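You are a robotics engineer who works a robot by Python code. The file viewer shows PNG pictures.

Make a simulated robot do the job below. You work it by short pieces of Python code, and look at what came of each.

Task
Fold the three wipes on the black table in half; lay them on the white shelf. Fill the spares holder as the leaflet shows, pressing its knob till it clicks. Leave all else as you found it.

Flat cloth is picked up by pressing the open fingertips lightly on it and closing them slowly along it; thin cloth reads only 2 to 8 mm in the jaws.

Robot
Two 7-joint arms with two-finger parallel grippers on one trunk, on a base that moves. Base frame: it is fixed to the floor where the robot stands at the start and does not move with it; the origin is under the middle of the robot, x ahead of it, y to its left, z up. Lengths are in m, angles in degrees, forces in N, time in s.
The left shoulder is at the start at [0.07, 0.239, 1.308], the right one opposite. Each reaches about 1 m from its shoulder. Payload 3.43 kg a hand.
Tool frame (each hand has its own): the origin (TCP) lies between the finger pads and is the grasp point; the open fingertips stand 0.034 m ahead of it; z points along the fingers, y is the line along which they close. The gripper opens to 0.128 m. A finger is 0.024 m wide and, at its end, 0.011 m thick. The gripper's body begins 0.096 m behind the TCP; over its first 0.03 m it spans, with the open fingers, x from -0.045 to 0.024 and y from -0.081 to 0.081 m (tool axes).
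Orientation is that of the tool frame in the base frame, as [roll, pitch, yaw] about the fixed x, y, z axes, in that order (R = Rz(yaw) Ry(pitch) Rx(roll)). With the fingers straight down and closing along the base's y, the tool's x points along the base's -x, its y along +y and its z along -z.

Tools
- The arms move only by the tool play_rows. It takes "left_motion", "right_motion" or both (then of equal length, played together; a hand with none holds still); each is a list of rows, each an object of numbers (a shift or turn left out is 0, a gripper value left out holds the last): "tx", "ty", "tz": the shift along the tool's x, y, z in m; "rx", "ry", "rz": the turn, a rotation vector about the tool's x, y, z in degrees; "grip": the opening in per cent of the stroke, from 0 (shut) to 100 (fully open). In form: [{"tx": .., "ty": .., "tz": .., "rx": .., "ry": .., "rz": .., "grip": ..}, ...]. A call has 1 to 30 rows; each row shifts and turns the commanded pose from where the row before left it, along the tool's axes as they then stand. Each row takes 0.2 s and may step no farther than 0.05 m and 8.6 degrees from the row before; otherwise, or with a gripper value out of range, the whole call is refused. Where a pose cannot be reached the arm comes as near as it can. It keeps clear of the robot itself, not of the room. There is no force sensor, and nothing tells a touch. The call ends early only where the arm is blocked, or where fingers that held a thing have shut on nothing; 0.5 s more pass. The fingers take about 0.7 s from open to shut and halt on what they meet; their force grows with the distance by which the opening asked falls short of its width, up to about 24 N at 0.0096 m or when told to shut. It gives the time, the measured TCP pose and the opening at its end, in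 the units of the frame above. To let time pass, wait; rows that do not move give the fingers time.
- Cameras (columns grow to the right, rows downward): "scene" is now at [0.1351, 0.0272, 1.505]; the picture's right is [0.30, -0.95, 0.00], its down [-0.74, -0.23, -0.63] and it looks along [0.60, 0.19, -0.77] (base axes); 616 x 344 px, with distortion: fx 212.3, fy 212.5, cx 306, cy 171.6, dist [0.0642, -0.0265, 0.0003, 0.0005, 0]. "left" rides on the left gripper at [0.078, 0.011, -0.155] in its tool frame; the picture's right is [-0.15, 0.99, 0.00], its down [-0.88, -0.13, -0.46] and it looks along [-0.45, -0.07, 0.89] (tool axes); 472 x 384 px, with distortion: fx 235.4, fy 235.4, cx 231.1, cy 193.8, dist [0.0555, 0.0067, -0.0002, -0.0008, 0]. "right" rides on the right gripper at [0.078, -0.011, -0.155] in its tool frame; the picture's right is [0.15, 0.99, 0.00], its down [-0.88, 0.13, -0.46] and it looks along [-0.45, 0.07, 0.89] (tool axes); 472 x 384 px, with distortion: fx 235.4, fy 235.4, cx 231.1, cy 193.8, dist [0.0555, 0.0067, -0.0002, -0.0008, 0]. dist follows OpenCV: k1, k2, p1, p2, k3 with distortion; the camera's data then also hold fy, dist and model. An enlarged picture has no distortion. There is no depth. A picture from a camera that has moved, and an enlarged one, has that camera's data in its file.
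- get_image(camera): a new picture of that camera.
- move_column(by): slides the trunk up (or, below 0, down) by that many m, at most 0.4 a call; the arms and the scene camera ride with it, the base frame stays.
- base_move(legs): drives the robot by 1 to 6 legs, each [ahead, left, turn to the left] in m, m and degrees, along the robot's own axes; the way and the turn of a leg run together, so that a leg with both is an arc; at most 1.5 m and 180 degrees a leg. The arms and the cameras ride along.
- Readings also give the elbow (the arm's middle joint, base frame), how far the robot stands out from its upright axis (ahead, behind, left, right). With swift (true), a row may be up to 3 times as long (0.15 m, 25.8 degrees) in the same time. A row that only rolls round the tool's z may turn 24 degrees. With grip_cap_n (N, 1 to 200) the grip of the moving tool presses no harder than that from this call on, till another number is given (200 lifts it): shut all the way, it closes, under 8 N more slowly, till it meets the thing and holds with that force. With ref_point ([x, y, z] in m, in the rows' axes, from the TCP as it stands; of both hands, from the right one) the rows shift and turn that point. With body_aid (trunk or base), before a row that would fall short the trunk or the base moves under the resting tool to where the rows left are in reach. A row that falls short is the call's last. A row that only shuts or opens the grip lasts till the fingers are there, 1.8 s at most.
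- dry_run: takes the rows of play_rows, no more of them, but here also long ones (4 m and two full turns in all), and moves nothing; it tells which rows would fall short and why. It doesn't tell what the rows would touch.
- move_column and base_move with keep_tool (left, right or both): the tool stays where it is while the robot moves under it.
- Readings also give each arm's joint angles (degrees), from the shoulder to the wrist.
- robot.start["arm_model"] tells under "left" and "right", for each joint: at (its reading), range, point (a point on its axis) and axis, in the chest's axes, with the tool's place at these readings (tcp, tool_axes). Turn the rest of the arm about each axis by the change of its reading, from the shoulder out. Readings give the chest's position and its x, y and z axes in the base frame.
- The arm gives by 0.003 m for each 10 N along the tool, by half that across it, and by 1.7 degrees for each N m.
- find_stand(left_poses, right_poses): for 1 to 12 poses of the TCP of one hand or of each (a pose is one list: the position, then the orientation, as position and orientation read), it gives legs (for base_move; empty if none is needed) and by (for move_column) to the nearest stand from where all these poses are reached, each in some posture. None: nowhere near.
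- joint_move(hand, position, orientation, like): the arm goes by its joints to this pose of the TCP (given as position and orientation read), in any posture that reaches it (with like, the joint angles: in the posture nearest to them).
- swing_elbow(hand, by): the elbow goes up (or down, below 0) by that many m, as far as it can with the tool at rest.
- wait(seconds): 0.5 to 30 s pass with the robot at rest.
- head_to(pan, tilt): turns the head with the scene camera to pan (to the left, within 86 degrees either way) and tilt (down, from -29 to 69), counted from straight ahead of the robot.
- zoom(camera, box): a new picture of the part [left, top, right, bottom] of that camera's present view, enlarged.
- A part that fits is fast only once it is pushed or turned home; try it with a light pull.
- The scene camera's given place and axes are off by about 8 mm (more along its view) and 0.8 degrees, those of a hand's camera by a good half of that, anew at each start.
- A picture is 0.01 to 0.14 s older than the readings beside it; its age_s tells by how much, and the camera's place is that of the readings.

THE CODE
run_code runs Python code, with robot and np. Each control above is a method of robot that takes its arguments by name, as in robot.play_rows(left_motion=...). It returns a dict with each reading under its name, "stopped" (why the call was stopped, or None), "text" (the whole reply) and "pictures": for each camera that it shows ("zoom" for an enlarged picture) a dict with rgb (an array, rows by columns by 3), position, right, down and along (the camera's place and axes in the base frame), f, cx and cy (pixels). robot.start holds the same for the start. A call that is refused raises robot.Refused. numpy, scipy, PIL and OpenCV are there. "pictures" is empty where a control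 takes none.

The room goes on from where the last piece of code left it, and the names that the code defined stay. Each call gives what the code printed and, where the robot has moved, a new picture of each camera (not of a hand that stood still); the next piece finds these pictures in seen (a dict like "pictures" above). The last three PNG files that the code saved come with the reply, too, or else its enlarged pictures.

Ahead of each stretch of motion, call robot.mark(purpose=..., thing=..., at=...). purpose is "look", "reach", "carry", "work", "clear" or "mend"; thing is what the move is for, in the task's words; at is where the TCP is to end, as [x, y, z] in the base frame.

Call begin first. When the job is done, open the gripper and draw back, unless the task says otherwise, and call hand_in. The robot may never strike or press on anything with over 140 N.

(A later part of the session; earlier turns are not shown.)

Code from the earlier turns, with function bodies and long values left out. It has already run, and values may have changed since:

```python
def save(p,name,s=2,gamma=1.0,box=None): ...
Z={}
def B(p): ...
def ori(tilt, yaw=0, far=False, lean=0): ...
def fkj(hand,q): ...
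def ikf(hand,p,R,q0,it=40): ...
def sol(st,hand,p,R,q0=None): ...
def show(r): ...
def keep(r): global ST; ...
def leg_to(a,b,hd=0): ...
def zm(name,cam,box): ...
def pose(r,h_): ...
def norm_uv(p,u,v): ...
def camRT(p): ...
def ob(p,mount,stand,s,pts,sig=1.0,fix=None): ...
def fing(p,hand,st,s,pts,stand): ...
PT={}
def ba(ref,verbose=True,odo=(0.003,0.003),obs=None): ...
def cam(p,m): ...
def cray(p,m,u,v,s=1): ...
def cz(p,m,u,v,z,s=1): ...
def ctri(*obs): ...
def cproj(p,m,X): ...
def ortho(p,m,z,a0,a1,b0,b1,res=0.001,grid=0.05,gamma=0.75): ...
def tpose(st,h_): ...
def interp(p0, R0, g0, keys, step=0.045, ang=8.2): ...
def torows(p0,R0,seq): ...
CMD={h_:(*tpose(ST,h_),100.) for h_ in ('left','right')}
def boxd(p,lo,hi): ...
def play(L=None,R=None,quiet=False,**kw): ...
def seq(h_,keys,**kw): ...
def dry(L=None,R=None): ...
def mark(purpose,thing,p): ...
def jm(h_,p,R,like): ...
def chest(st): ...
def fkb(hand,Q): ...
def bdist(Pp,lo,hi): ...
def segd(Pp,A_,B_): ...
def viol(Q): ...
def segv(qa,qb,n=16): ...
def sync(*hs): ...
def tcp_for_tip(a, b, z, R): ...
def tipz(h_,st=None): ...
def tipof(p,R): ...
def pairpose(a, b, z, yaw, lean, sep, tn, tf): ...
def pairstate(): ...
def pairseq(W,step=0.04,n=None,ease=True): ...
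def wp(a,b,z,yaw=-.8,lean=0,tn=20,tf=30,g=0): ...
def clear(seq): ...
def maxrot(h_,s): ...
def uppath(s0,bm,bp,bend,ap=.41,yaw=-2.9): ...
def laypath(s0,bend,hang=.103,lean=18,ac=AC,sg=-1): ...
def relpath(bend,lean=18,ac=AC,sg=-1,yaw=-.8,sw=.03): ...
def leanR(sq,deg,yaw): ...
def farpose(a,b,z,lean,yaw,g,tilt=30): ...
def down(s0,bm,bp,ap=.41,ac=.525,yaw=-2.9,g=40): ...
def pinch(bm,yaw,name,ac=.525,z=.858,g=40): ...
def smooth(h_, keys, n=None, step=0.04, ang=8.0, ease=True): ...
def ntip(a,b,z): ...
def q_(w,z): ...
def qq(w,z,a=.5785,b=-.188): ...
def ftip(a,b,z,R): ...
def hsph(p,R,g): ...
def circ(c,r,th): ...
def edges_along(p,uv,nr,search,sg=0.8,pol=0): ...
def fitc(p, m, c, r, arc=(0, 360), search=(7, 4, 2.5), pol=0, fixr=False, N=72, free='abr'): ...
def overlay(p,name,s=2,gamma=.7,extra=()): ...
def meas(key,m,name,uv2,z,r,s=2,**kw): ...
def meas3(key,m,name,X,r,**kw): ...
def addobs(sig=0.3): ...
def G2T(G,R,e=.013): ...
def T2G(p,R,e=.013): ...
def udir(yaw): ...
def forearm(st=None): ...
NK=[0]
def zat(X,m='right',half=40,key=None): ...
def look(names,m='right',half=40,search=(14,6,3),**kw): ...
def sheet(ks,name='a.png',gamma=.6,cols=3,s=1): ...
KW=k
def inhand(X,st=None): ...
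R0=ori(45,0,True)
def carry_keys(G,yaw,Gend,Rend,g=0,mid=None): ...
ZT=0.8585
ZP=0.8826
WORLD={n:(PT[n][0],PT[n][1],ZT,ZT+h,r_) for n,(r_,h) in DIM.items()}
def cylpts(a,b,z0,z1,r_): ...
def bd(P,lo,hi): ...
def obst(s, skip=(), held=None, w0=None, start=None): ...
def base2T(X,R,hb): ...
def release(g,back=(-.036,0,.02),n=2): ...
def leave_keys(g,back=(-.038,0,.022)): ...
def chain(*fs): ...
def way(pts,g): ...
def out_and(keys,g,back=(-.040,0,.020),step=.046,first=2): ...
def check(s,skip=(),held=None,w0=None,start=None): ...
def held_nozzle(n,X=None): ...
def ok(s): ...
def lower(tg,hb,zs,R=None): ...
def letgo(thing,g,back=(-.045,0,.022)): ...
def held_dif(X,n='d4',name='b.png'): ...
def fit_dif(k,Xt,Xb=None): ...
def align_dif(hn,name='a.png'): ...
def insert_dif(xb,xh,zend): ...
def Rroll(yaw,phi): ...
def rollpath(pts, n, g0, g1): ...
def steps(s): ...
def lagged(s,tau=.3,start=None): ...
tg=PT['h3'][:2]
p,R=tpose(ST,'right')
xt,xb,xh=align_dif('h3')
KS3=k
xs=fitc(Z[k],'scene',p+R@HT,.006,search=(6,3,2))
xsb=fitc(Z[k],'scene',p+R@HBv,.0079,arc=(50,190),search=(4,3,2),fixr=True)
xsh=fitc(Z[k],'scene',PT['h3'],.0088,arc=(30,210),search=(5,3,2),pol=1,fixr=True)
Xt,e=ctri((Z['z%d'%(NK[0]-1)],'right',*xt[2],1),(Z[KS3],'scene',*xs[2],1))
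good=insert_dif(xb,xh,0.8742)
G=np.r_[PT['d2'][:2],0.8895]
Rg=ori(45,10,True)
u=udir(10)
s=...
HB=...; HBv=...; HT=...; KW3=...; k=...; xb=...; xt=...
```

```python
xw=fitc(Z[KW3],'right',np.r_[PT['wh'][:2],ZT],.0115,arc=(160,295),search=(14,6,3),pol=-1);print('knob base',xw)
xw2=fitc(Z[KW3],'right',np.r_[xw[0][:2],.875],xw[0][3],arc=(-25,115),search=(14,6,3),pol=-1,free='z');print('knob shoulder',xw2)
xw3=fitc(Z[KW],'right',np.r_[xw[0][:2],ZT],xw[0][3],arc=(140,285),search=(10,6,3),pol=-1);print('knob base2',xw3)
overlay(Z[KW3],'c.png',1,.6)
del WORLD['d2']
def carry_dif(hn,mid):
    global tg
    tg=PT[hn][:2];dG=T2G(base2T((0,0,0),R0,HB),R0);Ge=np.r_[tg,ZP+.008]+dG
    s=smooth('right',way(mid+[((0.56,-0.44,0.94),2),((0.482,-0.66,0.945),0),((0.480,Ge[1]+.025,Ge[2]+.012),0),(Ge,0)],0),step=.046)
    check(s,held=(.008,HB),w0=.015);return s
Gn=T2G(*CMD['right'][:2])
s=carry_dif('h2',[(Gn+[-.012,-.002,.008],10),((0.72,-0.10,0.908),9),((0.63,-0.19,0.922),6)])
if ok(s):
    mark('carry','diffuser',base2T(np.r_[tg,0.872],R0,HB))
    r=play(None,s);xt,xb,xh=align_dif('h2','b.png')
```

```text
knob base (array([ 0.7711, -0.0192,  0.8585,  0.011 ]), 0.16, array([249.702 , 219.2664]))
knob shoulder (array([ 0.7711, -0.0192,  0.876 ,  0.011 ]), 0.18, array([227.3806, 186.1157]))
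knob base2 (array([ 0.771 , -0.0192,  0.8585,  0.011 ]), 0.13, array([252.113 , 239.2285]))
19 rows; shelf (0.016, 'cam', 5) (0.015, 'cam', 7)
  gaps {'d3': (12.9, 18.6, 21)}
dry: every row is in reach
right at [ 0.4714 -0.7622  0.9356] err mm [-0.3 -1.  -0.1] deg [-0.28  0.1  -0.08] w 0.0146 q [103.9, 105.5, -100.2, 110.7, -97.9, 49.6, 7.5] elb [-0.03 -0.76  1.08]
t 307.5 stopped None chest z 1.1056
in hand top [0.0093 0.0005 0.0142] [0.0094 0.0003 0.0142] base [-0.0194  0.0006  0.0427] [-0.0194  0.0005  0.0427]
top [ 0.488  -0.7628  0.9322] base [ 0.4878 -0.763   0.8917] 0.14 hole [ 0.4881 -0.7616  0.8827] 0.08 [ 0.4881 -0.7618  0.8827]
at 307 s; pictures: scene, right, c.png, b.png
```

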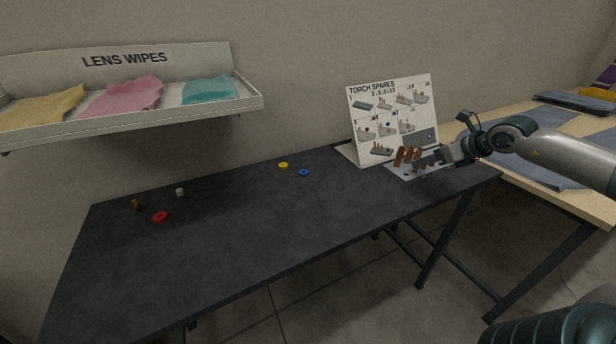

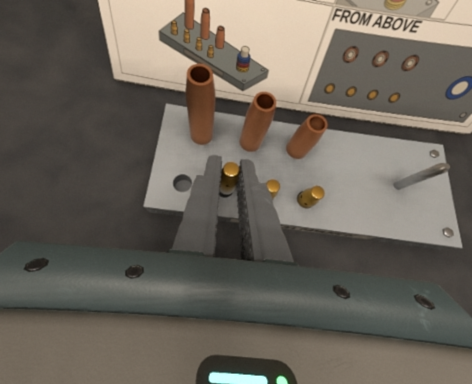

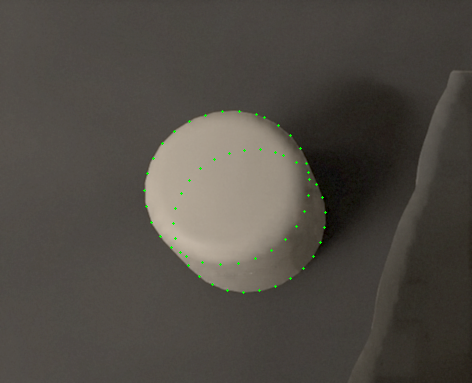

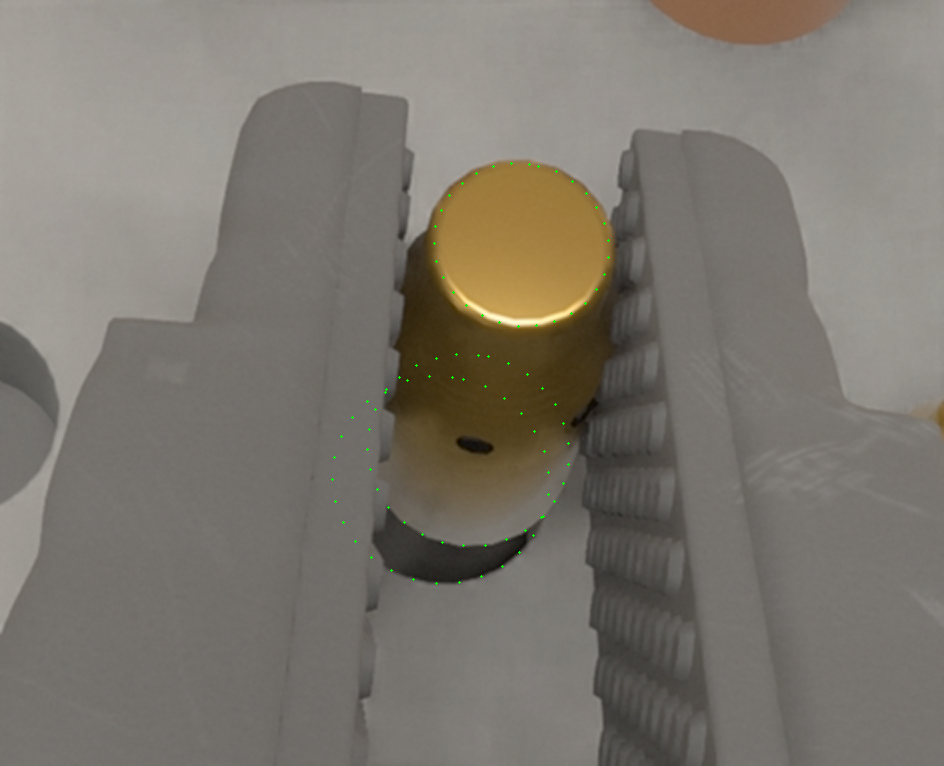

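```python
PT['wh']=np.array([0.771,-0.0192,0.8785]);WORLD['wh']=(0.771,-0.0192,ZT,.8785,.011)
HT=inhand(xt[0][:3])
good=insert_dif(xb,xh,0.8720)
assert good
r=letgo('diffuser',17,back=(-.012,0,.04))
WORLD['d2']=(*PT['h2'][:2],ZP,.9087,.009)
k=zat(PT['h2']+[0,0,.012],'scene',half=30);save(Z[k],'c.png',1,.8)
G=np.r_[PT['d1'][:2],0.8905];Rg=ori(45,20,True);u=udir(20)
s=chain(lambda:smooth('right',way([((0.49,-0.66,0.942),0),((0.565,-0.43,0.93),4),((0.595,-0.12,0.92),13),(G-u*.13+[0,-.012,.021],19),(G-u*.07+[0,0,.014],20)],42),step=.047),lambda:smooth('right',[(G2T(G,Rg),Rg,34)],n=4))
check(s);ok(s)
```

```text
right at [ 0.472  -0.7601  0.9248] err mm [0.3 0.7 0.1] deg [0. 0. 0.] w 0.0143 q [103.1, 105.5, -101.4, 111.0, -98.9, 47.7, 8.2] elb [-0.03 -0.76  1.08]
t 308.5 stopped None chest z 1.1056
base [ 0.4884 -0.7609  0.8797] slip [-0.0001  0.0001 -0.0001]
right at [ 0.4721 -0.7603  0.9176] err mm [0.4 0.5 0.5] deg [0. 0. 0.] w 0.0143 q [102.6, 105.5, -102.2, 110.9, -99.3, 46.5, 8.3] elb [-0.03 -0.76  1.08]
t 309.2 stopped None chest z 1.1056
base [ 0.4884 -0.7611  0.8725] [np.float64(0.885), np.float64(0.8851)]
right at [ 0.4595 -0.76    0.9574] err mm [-0.2  0.8  0.3] deg [0. 0. 0.] w 0.0213 q [104.9, 106.9, -96.9, 112.1, -96.5, 53.7, 7.0] elb [-0.04 -0.76  1.08]
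t 310.3 stopped None chest z 1.1046
24 rows; shelf (0.027, 'cam', 16) (0.026, 'cam', 17)
  gaps {'d3': (23.4, 21.2, 0), 'd2': (16.0, 15.9, 2), 'red': (15.5, 14.9, 22), 'd1': (13.7, 12.9, 24)}
dry: every row is in reach
at 310 s; pictures: scene, right, a.png, c.png
```

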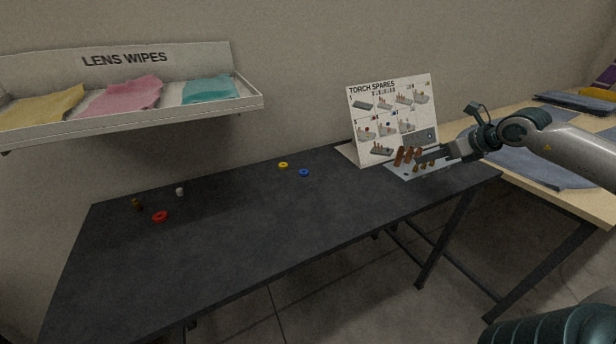

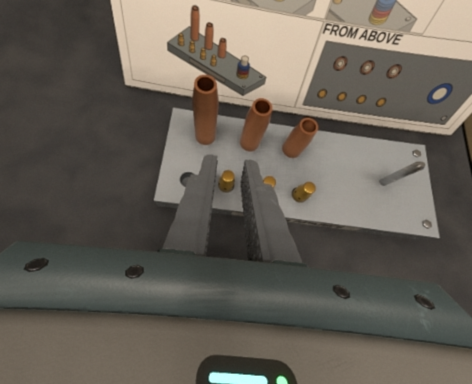

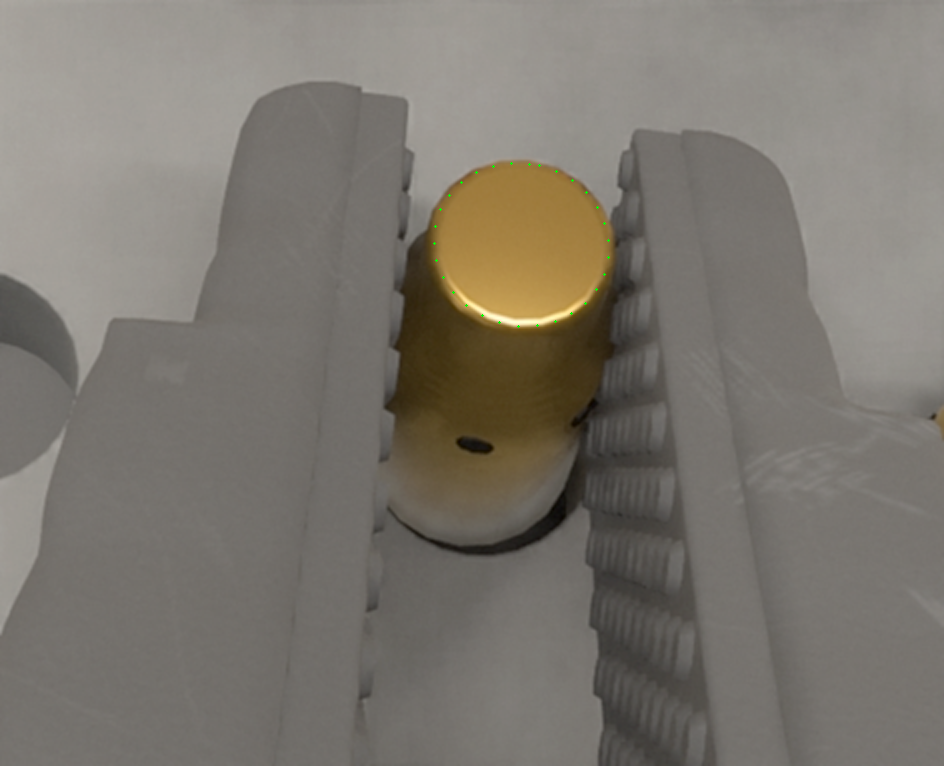

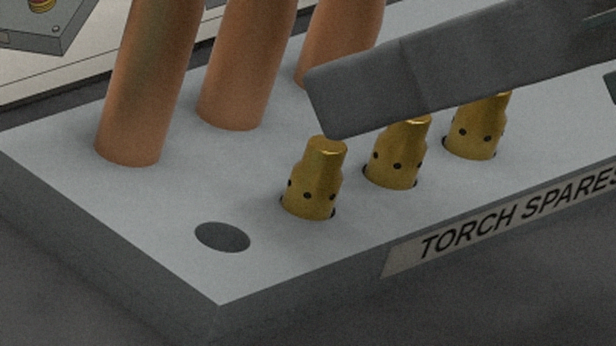

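```python
s=chain(lambda:smooth('right',way([((0.49,-0.66,0.942),0),((0.565,-0.43,0.93),4),((0.595,-0.12,0.92),13),(G-u*.13+[0,-.012,.021],19),(G-u*.07+[0,0,.014],20)],42),step=.047),lambda:smooth('right',[(G2T(G,Rg),Rg,34)],n=5))
mark('reach','diffuser',G2T(G,Rg))
r=play(None,s+[(G2T(G,Rg),Rg,0)]);print(tipz('right'),forearm())
k=zat(PT['d1']-[0,0,.015],half=40);xt,xb=fit_dif(k,PT['d1']);overlay(Z[k],'b.png',2,.6)
HT,HB,HBv=inhand(xt[0][:3]),inhand(np.r_[xb[0][:2],ZT]),inhand(xb[0][:3]);print(HT,HB)
del WORLD['d1'];Gn=T2G(*CMD['right'][:2])
s=carry_dif('h1',[(Gn+[-.010,-.003,.010],20),((0.69,0.055,0.918),19),((0.615,-0.03,0.928),15),((0.58,-0.2,0.934),9)]);ok(s)
```

```text
right at [0.731  0.0865 0.9093] err mm [-2.9  2.8  4. ] deg [0.2  0.07 0.21] w 0.0148 q [92.3, -1.4, -97.7, 77.0, -128.6, 62.5, 71.5] elb [ 0.47 -0.29  1.12]
t 316.7 stopped None chest z 1.1051
[np.float64(0.8768), np.float64(0.8767)] 0.017
top [0.7467 0.0925 0.9    0.0058] 0.36 base [0.7465 0.0919 0.8595 0.0079] 0.1
[ 0.0053 -0.0002  0.0185] [-0.0243  0.0005  0.0476]
21 rows; shelf (0.013, 'cam', 3) (0.013, 'cam', 5)
  gaps {'red': (12.1, 7.4, 3), 'd2': (13.0, 18.6, 23)}
dry: every row is in reach
at 317 s; pictures: scene, right, b.png
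```

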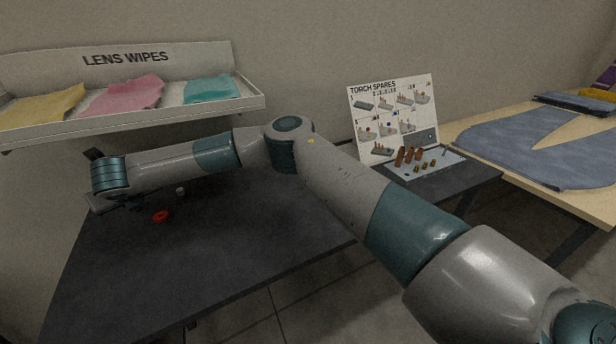

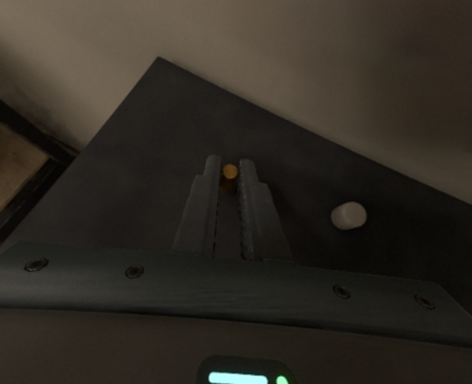

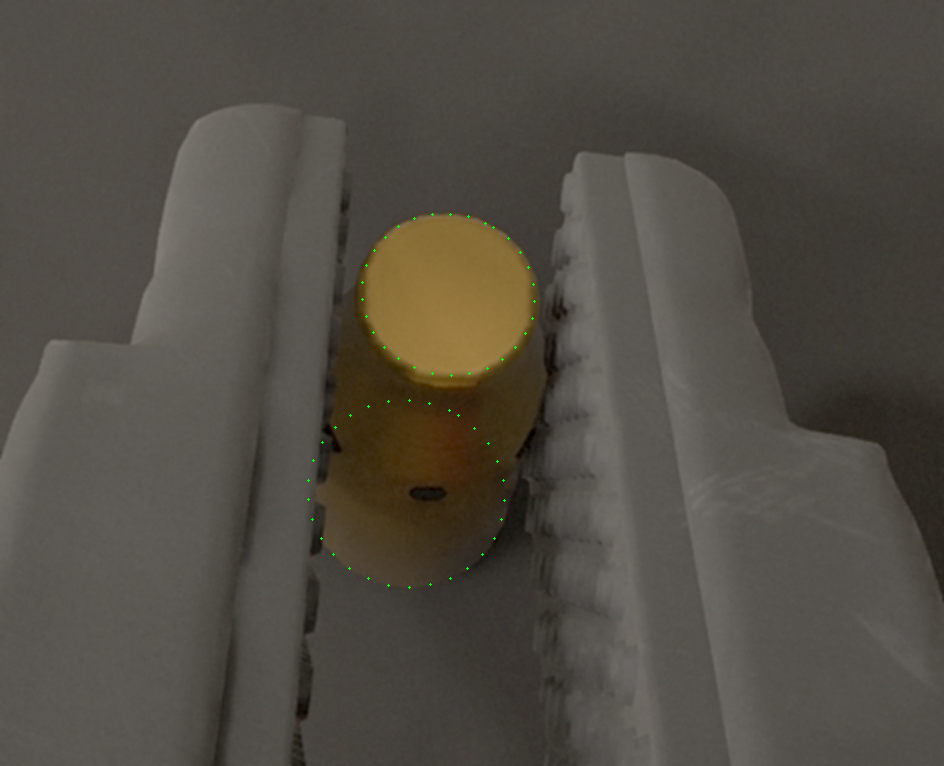

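```python
sync('right');Gn=T2G(*CMD['right'][:2])
s=carry_dif('h1',[(Gn+[-.012,-.001,.009],20),((0.685,0.085,0.914),19),((0.615,0.05,0.924),17),((0.585,-0.06,0.931),13),((0.575,-0.22,0.935),8)])
if ok(s):
    mark('carry','diffuser',base2T(np.r_[tg,0.868],R0,HB))
    r=play(None,s);xt,xb,xh=align_dif('h1','b.png')
```

```text
22 rows; shelf (0.017, 'cam', 3) (0.017, 'cam', 4)
  gaps {'red': (24.4, 18.0, 3), 'd2': (13.0, 18.5, 24)}
dry: every row is in reach
right at [ 0.4718 -0.7231  0.9409] err mm [-0.3 -1.8 -0.5] deg [-0.07 -0.    0.23] w 0.0148 q [104.3, 105.2, -100.1, 116.8, -102.7, 51.1, 15.5] elb [-0.03 -0.76  1.08]
t 322.3 stopped None chest z 1.1061
in hand top [0.0053 0.     0.0184] [ 0.0053 -0.0002  0.0185] base [-0.0235  0.0007  0.0469] [-0.0236  0.0005  0.0469]
top [ 0.4886 -0.7231  0.9316] base [ 0.4884 -0.7239  0.8911] 0.13 hole [ 0.4885 -0.7216  0.8828] 0.04 [ 0.4885 -0.7218  0.8828]
at 322 s; pictures: scene, right, b.png
```

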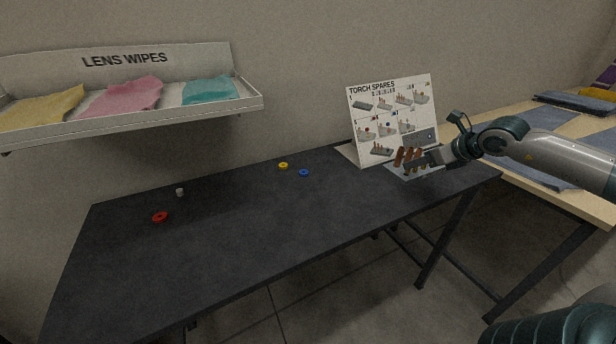

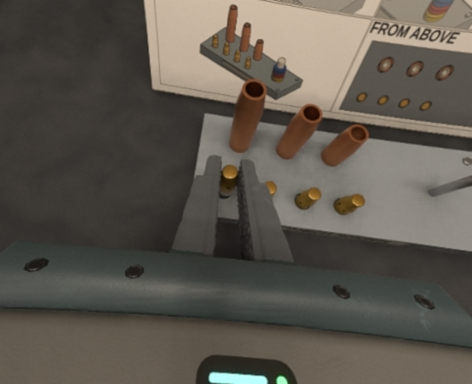

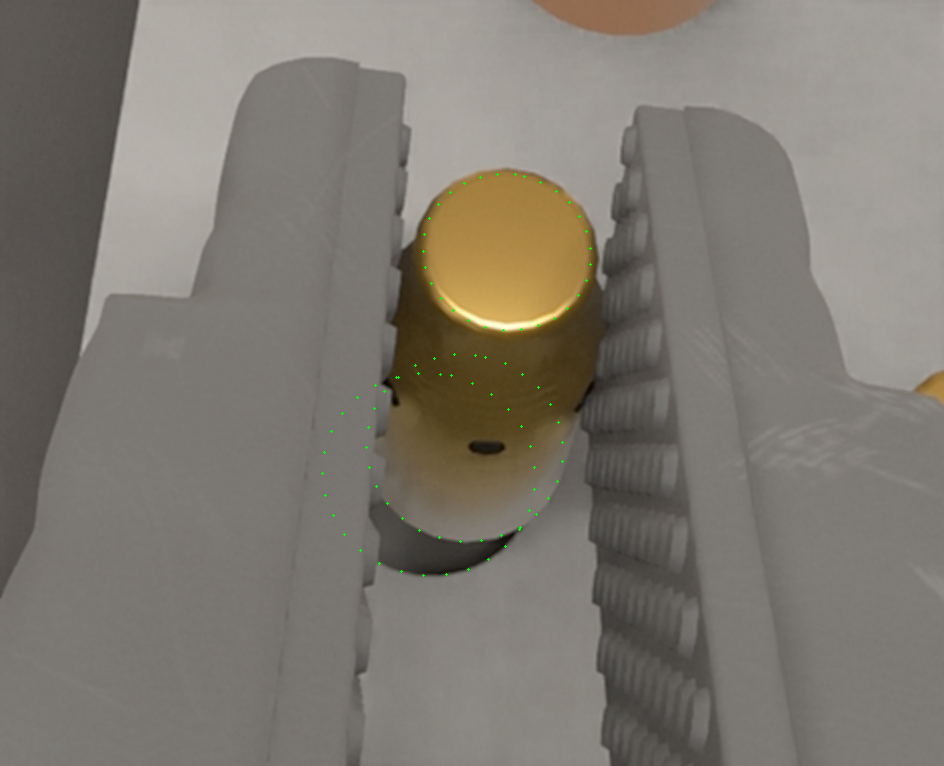

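```python
HT=inhand(xt[0][:3]);xb[0][1]+=.0005
good=insert_dif(xb,xh,0.8680)
assert good
r=letgo('diffuser',17,back=(-.012,0,.04))
WORLD['d1']=(*PT['h1'][:2],ZP,.9087,.009)
k=zat(PT['h2']+[0,0,.012],'scene',half=30);save(Z[k],'c.png',1,.8)
def cornerT(X,R): return np.array(X,float)-R@[-.012,0,.034]
Rg=R0;Tg=cornerT(np.r_[PT['yel'][:2],0.8605],Rg);G=T2G(Tg,Rg);print(G)
s=smooth('right',way([((0.50,-0.63,0.94),0),((0.60,-0.46,0.925),0),((0.70,-0.385,0.91),0),(G+[-.012,0,.019],0)],42),step=.046)
check(s)
if ok(s):
    mark('reach','yellow roller',Tg)
    r=play(None,s);print(tipz('right'),forearm());ks=look(['yel'],search=(10,5,3));overlay(Z[ks[0]],'b.png',2,.7)
```

```text
right at [ 0.4723 -0.7207  0.9308] err mm [0.3 0.6 0.4] deg [ 0.   0.  -0.1] w 0.0148 q [103.6, 105.2, -101.2, 117.1, -103.9, 49.4, 16.4] elb [-0.03 -0.76  1.08]
t 323.3 stopped None chest z 1.1061
base [ 0.4887 -0.7212  0.88  ] slip [0.     0.0001 0.    ]
right at [ 0.4724 -0.7207  0.919 ] err mm [0.4 0.6 0.2] deg [ 0.   0.  -0.1] w 0.0148 q [102.7, 105.2, -102.6, 117.1, -105.0, 47.4, 16.9] elb [-0.03 -0.76  1.08]
t 324.1 stopped None chest z 1.1061
base [ 0.4889 -0.7212  0.8682] [np.float64(0.8865), np.float64(0.8865)]
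right at [ 0.4599 -0.7205  0.9586] err mm [-0.   0.8 -0.2] deg [ 0.07  0.1  -0.03] w 0.0218 q [104.5, 106.5, -96.5, 118.3, -100.7, 54.6, 14.9] elb [-0.04 -0.76  1.08]
t 325.6 stopped None chest z 1.1035
[ 0.7607 -0.3733  0.8782]
12 rows; shelf (0.071, 'wrist', 10) (0.072, 'wrist', 14)
  gaps {'d2': (23.9, 22.3, 0), 'd1': (16.3, 15.9, 2), 'blue': (21.5, 20.2, 11), 'yel': (14.8, 17.2, 14)}
dry: every row is in reach
right at [ 0.7349 -0.3731  0.913 ] err mm [1.  0.2 1. ] deg [ 0.   0.2 -0.4] w 0.0538 q [96.0, 47.8, -102.0, 104.9, -130.8, 61.2, 71.7] elb [ 0.36 -0.63  1.13]
t 329.2 stopped None chest z 1.1042
[np.float64(0.8804), np.float64(0.8804)] 0.069
z84 yel [ 0.7611 -0.3734  0.8701] dia 36.2 res 0.1
at 329 s; pictures: scene, right, a.png, c.png, b.png
```

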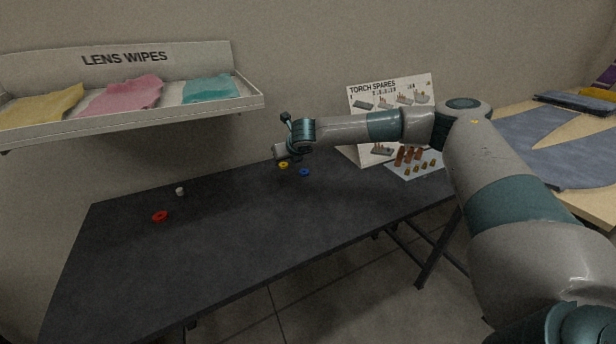

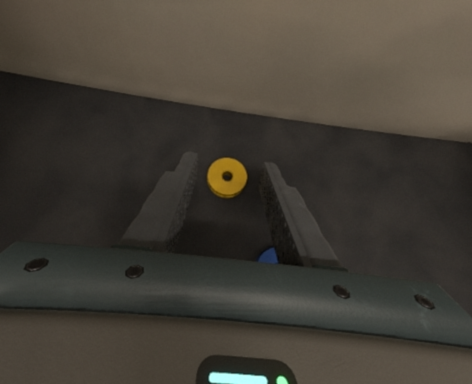

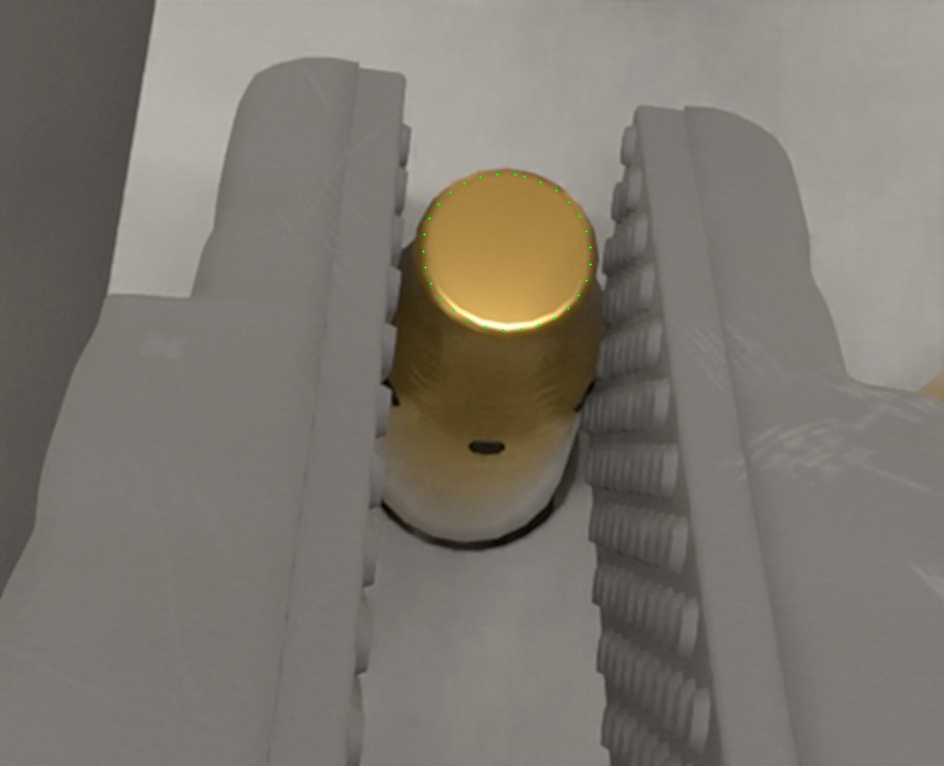

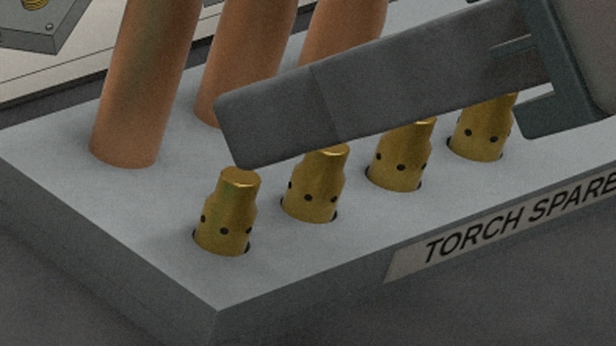

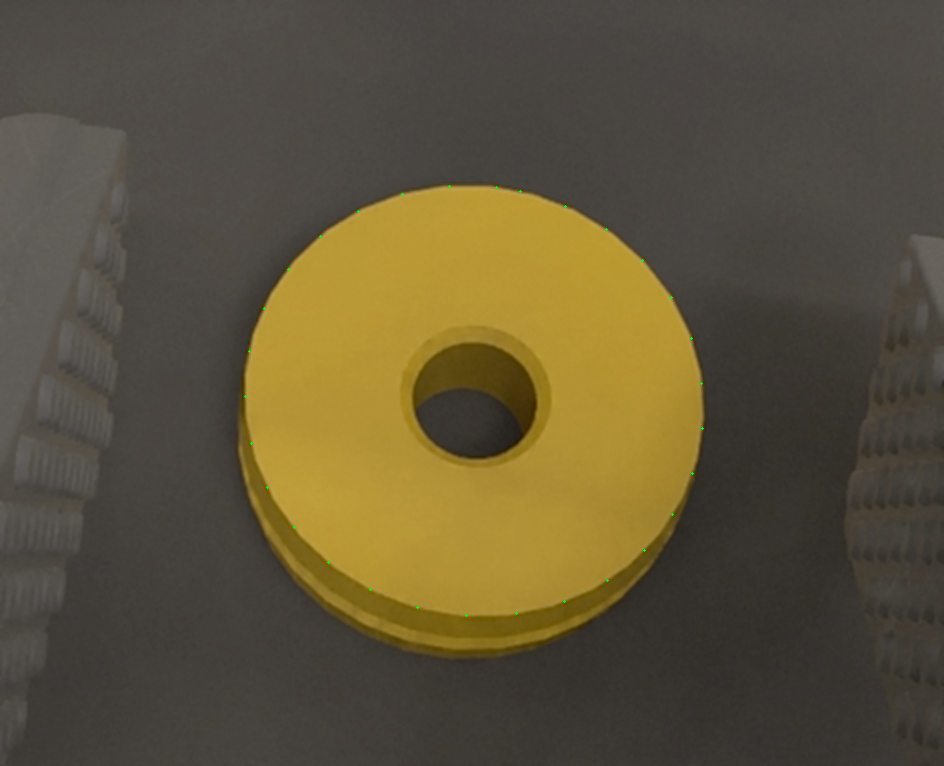

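```python
def grip_roller(n,X,Rg,z=0.8600,g=36):
    Tg=cornerT(np.r_[X[:2],z],Rg);sync('right')
    s=seq('right',[(Tg+[-.001,0,.005],Rg,g+2,2),(Tg,Rg,g,1)])+[(Tg,Rg,0)]
    r=play(None,s);print(tipz('right'))
    k=zat(np.r_[X[:2],.868],half=40);xt=fitc(Z[k],'right',np.r_[X[:2],.8701],.0181,arc=[(-50,50),(130,230)],search=(10,5,3));overlay(Z[k],'b.png',2,.7);print(xt)
    return inhand(xt[0][:3]),inhand(np.r_[xt[0][:2],ZT])
HT,HB=grip_roller('yel',np.array([0.7611,-0.3734]),R0);print(HT,HB)
del WORLD['yel'];PIN=PT['pint'].copy();WORLD['pin']=(PIN[0],PIN[1],ZP,PIN[2],.0045)
def carry_pin(mid,zb=0.940,Rn=None,rad=.018):
    Rn=R0 if Rn is None else Rn
    dG=T2G(base2T((0,0,0),Rn,HB),Rn);Ge=np.r_[PIN[:2],zb]+dG
    s=smooth('right',way(mid+[((0.565,-0.48,0.95),0),((0.478,-0.68,0.972),0),((0.478,-0.85,0.978),0)],0)+[(G2T(Ge+[-.006,.014,.008],Rn),Rn,0),(G2T(Ge,Rn),Rn,0)],step=.046)
    check(s,held=(rad,HB),w0=2*rad);return s
Gn=T2G(*CMD['right'][:2])
s=carry_pin([(Gn+[-.008,0,.02],0),((0.68,-0.395,0.925),0)]);ok(s)
```

```text
right at [ 0.7456 -0.3742  0.8929] err mm [ 0.  -0.8  0.4] deg [-0.07 -0.3   0.13] w 0.0359 q [93.5, 47.1, -102.0, 102.6, -133.0, 58.9, 71.4] elb [ 0.36 -0.63  1.12]
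t 331.0 stopped None chest z 1.1042
[np.float64(0.8604), np.float64(0.8605)]
(array([ 0.761 , -0.3746,  0.8701,  0.0181]), 0.12, array([250.9874, 189.5526]))
[-0.0054  0.0004  0.027 ] [-0.0136  0.0004  0.0351]
18 rows; shelf (0.069, 'wrist', 1) (0.074, 'wrist', 2)
  gaps {'pin': (7.8, 8.9, 20), 'blue': (99.0, 24.2, 3)}
dry: every row is in reach
at 331 s; pictures: scene, right, b.png
```

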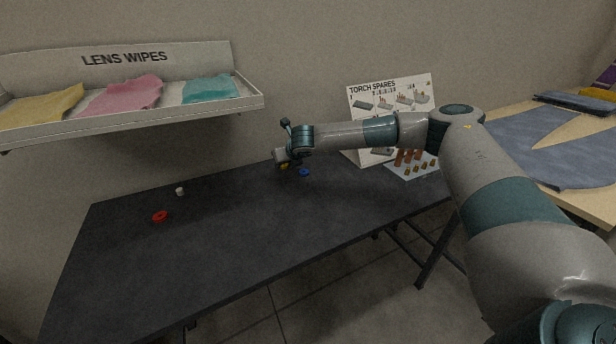

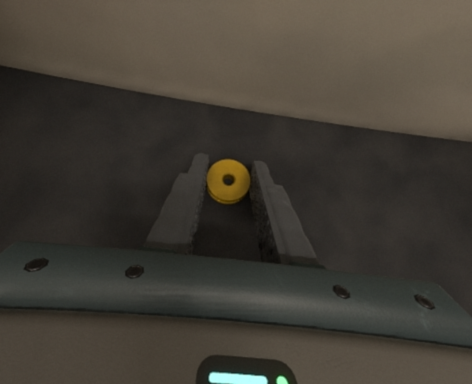

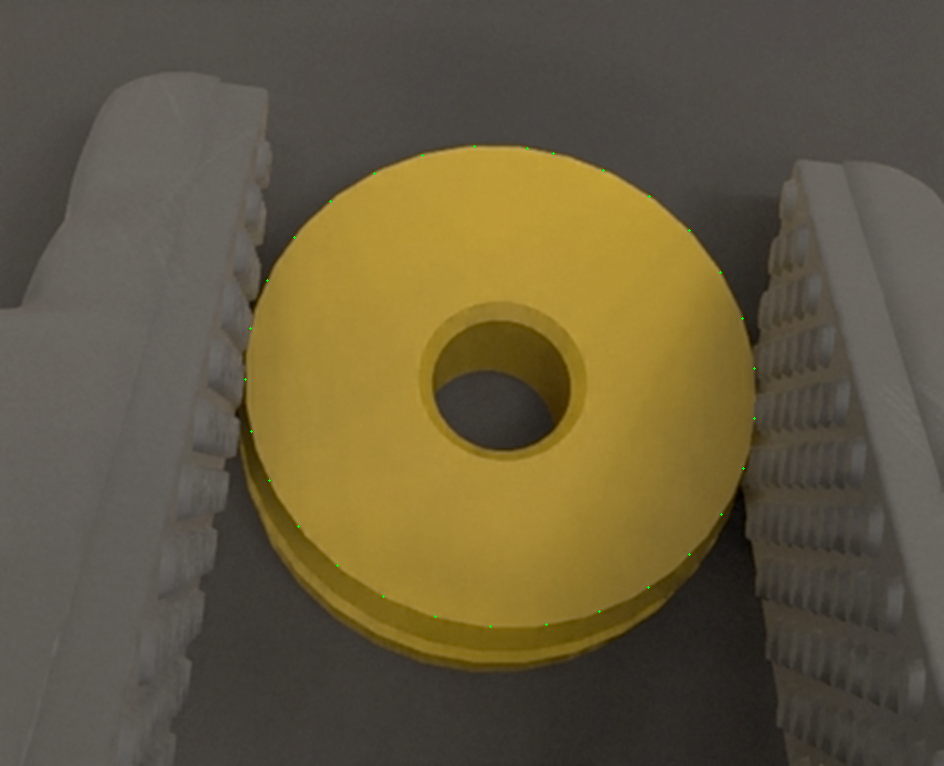

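```python
mark('carry','yellow roller',base2T(np.r_[PIN[:2],ZP+.001],R0,HB))
r=play(None,s)
def align_roller(zvis=ZP):
    p,R=tpose(ST,'right');k=zat(p+R@HB-[0,0,.02],half=50);P=Z[k]
    xt=fitc(P,'right',p+R@HT,.0181,arc=[(-60,60),(120,240)],search=(8,4,2))
    print('in hand',inhand(xt[0][:3]),HT,'top',xt[0].round(4),xt[1],'pin',PIN)
    overlay(P,'a.png',2,.8,extra=[cproj(P,'right',circ(np.r_[PIN[:2],z],.0045,np.linspace(0,6.28,24))) for z in (zvis,)]+[cproj(P,'right',circ(PIN,.0025,np.linspace(0,6.28,16)))])
    k2=zat(PIN,'scene',half=26);P2=Z[k2]
    overlay(P2,'b.png',2,.8,extra=[cproj(P2,'scene',circ(X,r_,np.linspace(0,6.28,40))) for X,r_ in ((p+R@HT,.0181),(p+R@HB,.0181),(PIN,.0025))])
    return xt
xt=align_roller()
```

```text
right at [ 0.5008 -0.9375  0.9718] err mm [ 2.4 -1.2 -2.7] deg [ 0.21 -0.2   0.21] w 0.0359 q [106.8, 95.2, -98.1, 70.5, -73.4, 56.9, -29.6] elb [ 0.04 -0.77  1.1 ]
t 336.0 stopped None chest z 1.104
in hand [-0.0055  0.0005  0.0268] [-0.0054  0.0004  0.027 ] top [ 0.5159 -0.9378  0.949   0.018 ] 0.15 pin [ 0.5136 -0.9367  0.9322]
at 336 s; pictures: scene, right, a.png, b.png
```

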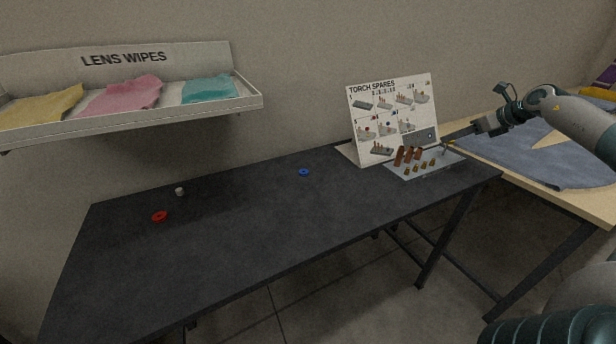

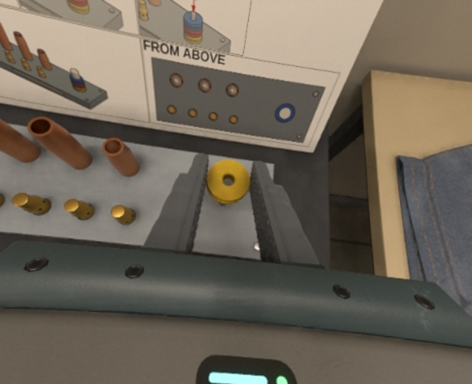

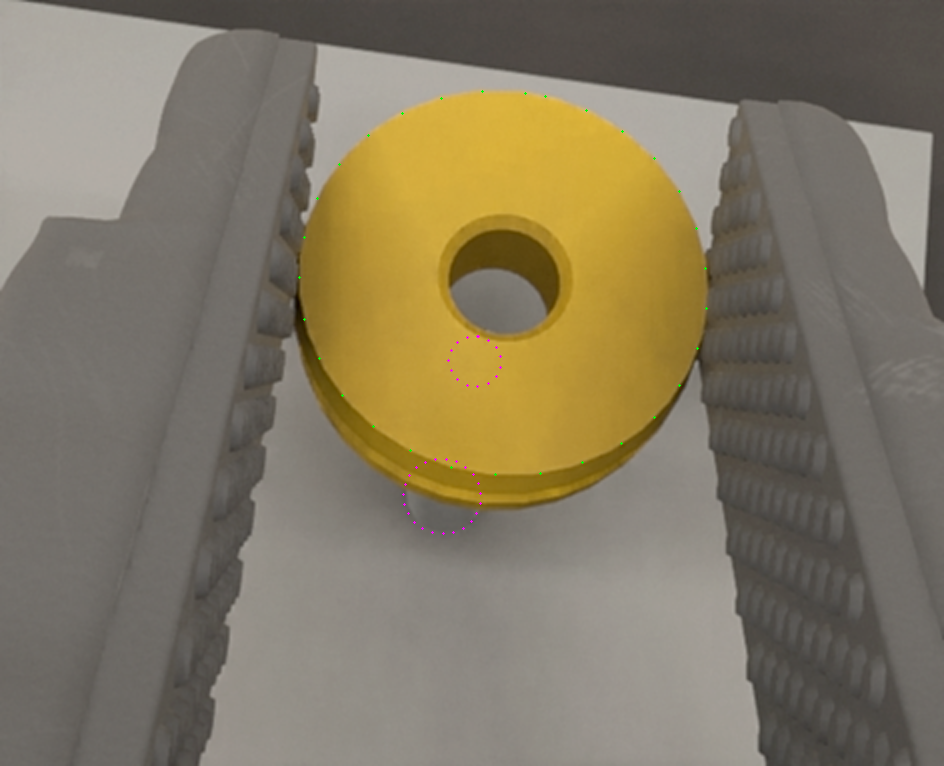

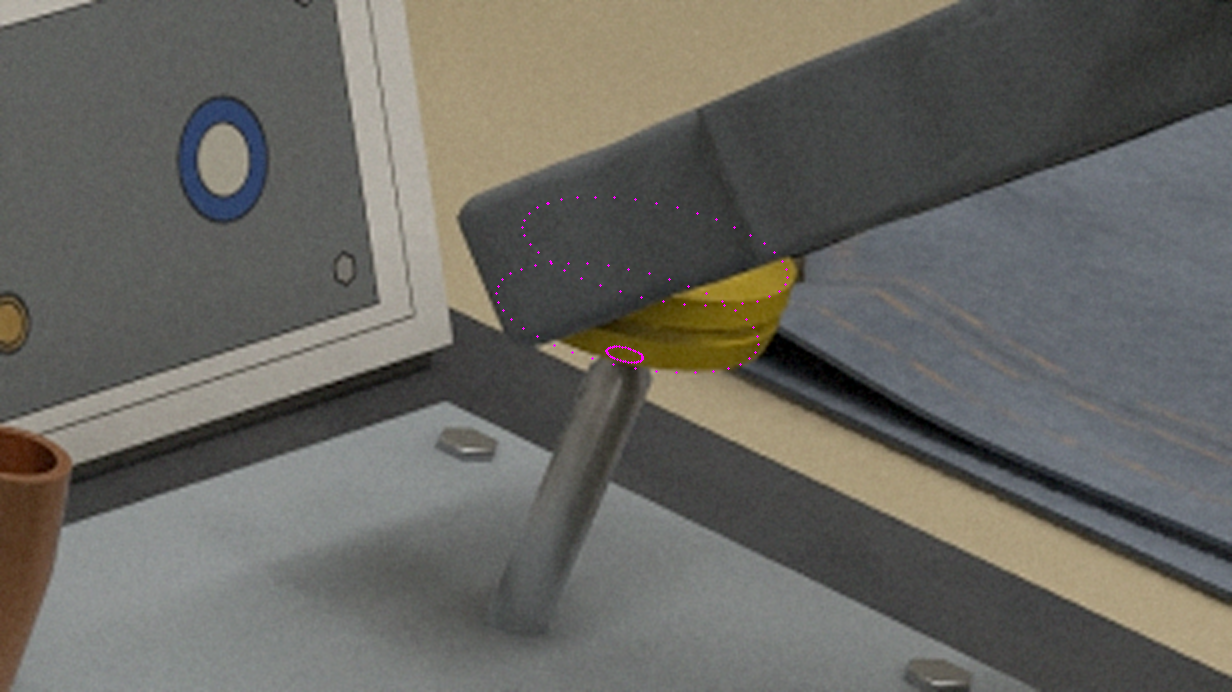

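```python
def thread_roller(xt,zend):
    sync('right');p,R,_=CMD['right'];d=np.r_[PIN[:2]-xt[0][:2],0];zb=(p+R@HB)[2]
    s=seq('right',[(p+d+[0,0,PIN[2]+.002-zb],R,0,1),(p+d+[0,0,PIN[2]-.007-zb],R,0,3)]);r=play(None,s)
    p1,R1=tpose(ST,'right');k=zat(p1+R1@HT,half=40);x1=fitc(Z[k],'right',p1+R1@HT,.0181,arc=[(-60,60),(120,240)],search=(8,4,2));overlay(Z[k],'a.png',2,.8)
    sl=inhand(x1[0][:3])-inhand0;print('base',p1+R1@HB,'slip',sl)
    if abs((p1+R1@HB)[2]-(PIN[2]-.007))>.0015 or np.linalg.norm(sl)>.001: print('CAUGHT?');return False
    q=CMD['right'][0];dz=zend-(PIN[2]-.007);n=max(2,int(np.ceil(-dz/.012)))
    s=smooth('right',[(q+[0,0,dz],R,0)],n=n+1);r=play(None,s);p1,R1=tpose(ST,'right');print('base',p1+R1@HB,tipz('right'))
    k=zat(p1+R1@HT,half=40);x1=fitc(Z[k],'right',p1+R1@HT,.0181,arc=[(-60,60),(120,240)],search=(8,4,2));overlay(Z[k],'b.png',2,.8);sl=inhand(x1[0][:3])-inhand0;print('slip',sl)
    return abs((p1+R1@HB)[2]-zend)<.002
inhand0=inhand(xt[0][:3])
good=thread_roller(xt,ZP+.0012)
k2=zat(PIN-[0,0,.025],'scene',half=26);save(Z[k2],'c.png',2,.8)
```

```text
right at [ 0.4983 -0.9366  0.9601] err mm [-0.2 -0.2  0.5] deg [0. 0. 0.] w 0.0359 q [105.8, 95.8, -99.0, 71.3, -72.5, 55.1, -30.2] elb [ 0.04 -0.77  1.1 ]
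t 337.4 stopped None chest z 1.104
base [ 0.5136 -0.9368  0.9257] slip [-0.  0. -0.]
right at [ 0.4985 -0.9364  0.9189] err mm [0.  0.  0.7] deg [0. 0. 0.] w 0.0359 q [102.3, 95.9, -103.0, 71.3, -67.8, 48.6, -33.3] elb [ 0.03 -0.77  1.09]
t 339.1 stopped None chest z 1.1039
base [ 0.5138 -0.9365  0.8845] [np.float64(0.8865), np.float64(0.8864)]
slip [-0.      0.0001 -0.    ]
at 339 s; pictures: scene, right, a.png, b.png, c.png
```

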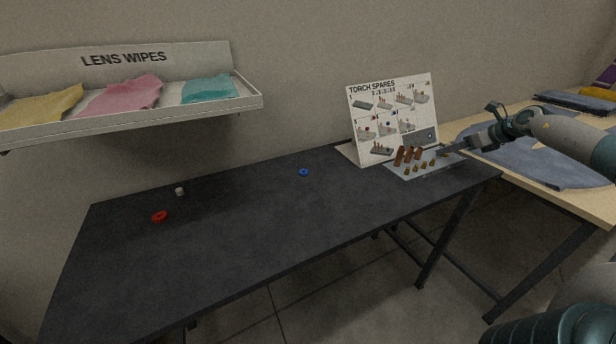

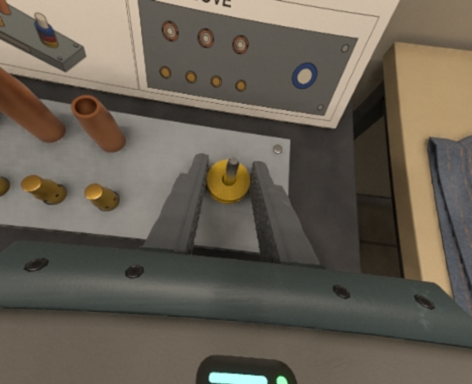

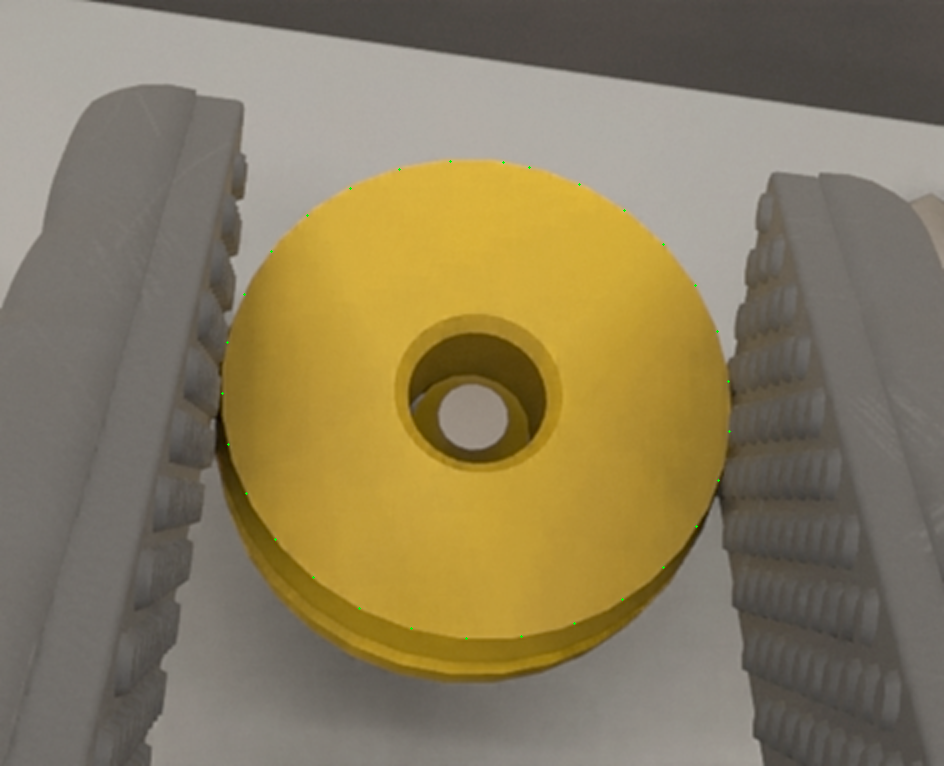

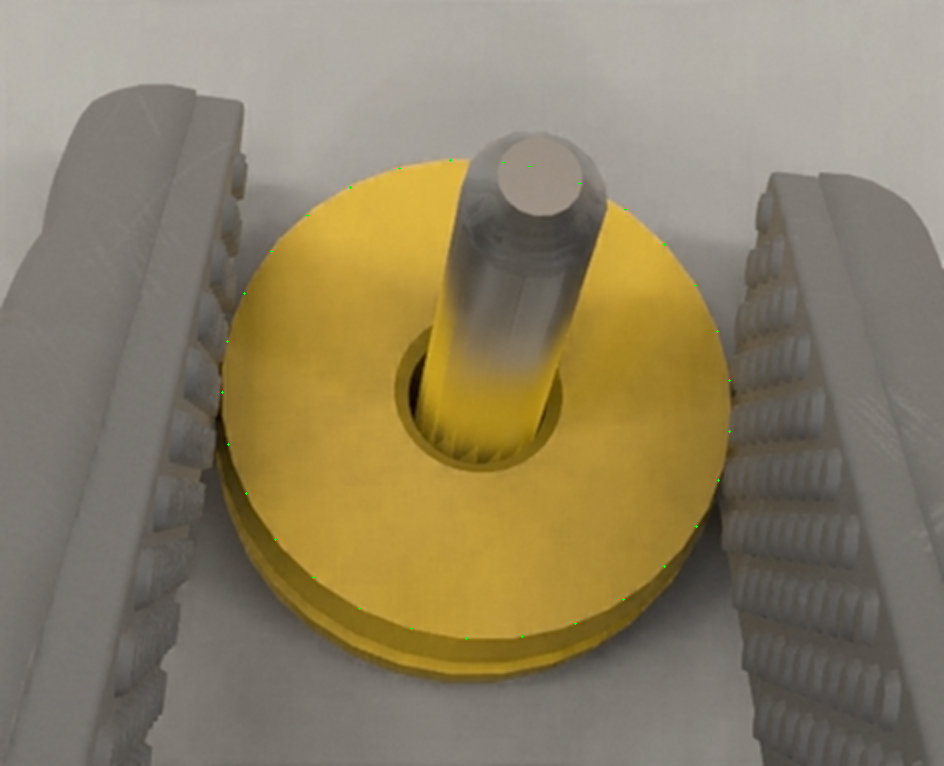

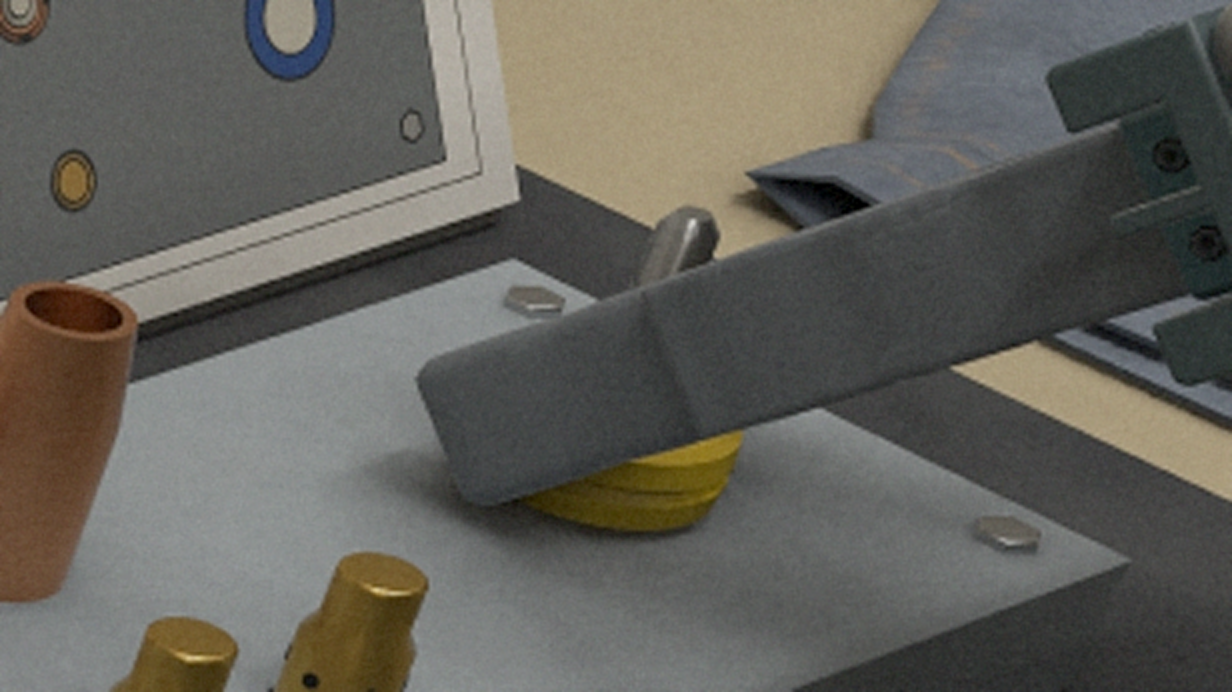

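```python
r=letgo('yellow roller',36,back=(-.038,0,.05))
WORLD['stack']=(PIN[0],PIN[1],ZP,ZP+.012,.0185)
Rg=ori(45,15,True);Tg=cornerT(np.r_[PT['red'][:2],0.8605],Rg);G=T2G(Tg,Rg)
s=smooth('right',way([((0.472,-0.82,0.962),0),((0.48,-0.67,0.955),0),((0.565,-0.43,0.935),4),((0.60,-0.12,0.92),12),(G-udir(15)*.035+[0,-.02,.028],15),(G-udir(15)*.01+[0,0,.021],15)],42),step=.047)
check(s)
if ok(s):
    mark('reach','red roller',Tg)
    r=play(None,s);print(tipz('right'),forearm());ks=look(['red'],search=(10,5,3));overlay(Z[ks[0]],'b.png',2,.7)
    k2=zat(PIN-[0,0,.025],'scene',half=40);save(Z[k2],'c.png',1,.8)
```

```text
right at [ 0.4603 -0.9364  0.9685] err mm [-0.1  0.   0.3] deg [ 0.07 -0.   -0.03] w 0.0458 q [111.5, 100.7, -99.9, 75.6, -75.9, 59.2, -29.2] elb [ 0.   -0.77  1.08]
t 340.7 stopped None chest z 1.105
23 rows; shelf (0.026, 'cam', 19) (0.025, 'cam', 20)
  gaps {'red': (15.9, 15.4, 25)}
dry: every row is in reach
right at [0.6555 0.0252 0.9127] err mm [-0.1 -0.9 -1.3] deg [-0.14 -0.04 -0.04] w 0.0549 q [94.2, 6.5, -98.4, 99.2, -132.9, 75.3, 87.2] elb [ 0.47 -0.35  1.13]
t 346.6 stopped None chest z 1.1028
[np.float64(0.8801), np.float64(0.8802)] 0.033
z91 red [0.6803 0.0328 0.8709] dia 36.1 res 0.09
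at 347 s; pictures: scene, right, b.png, c.png
```

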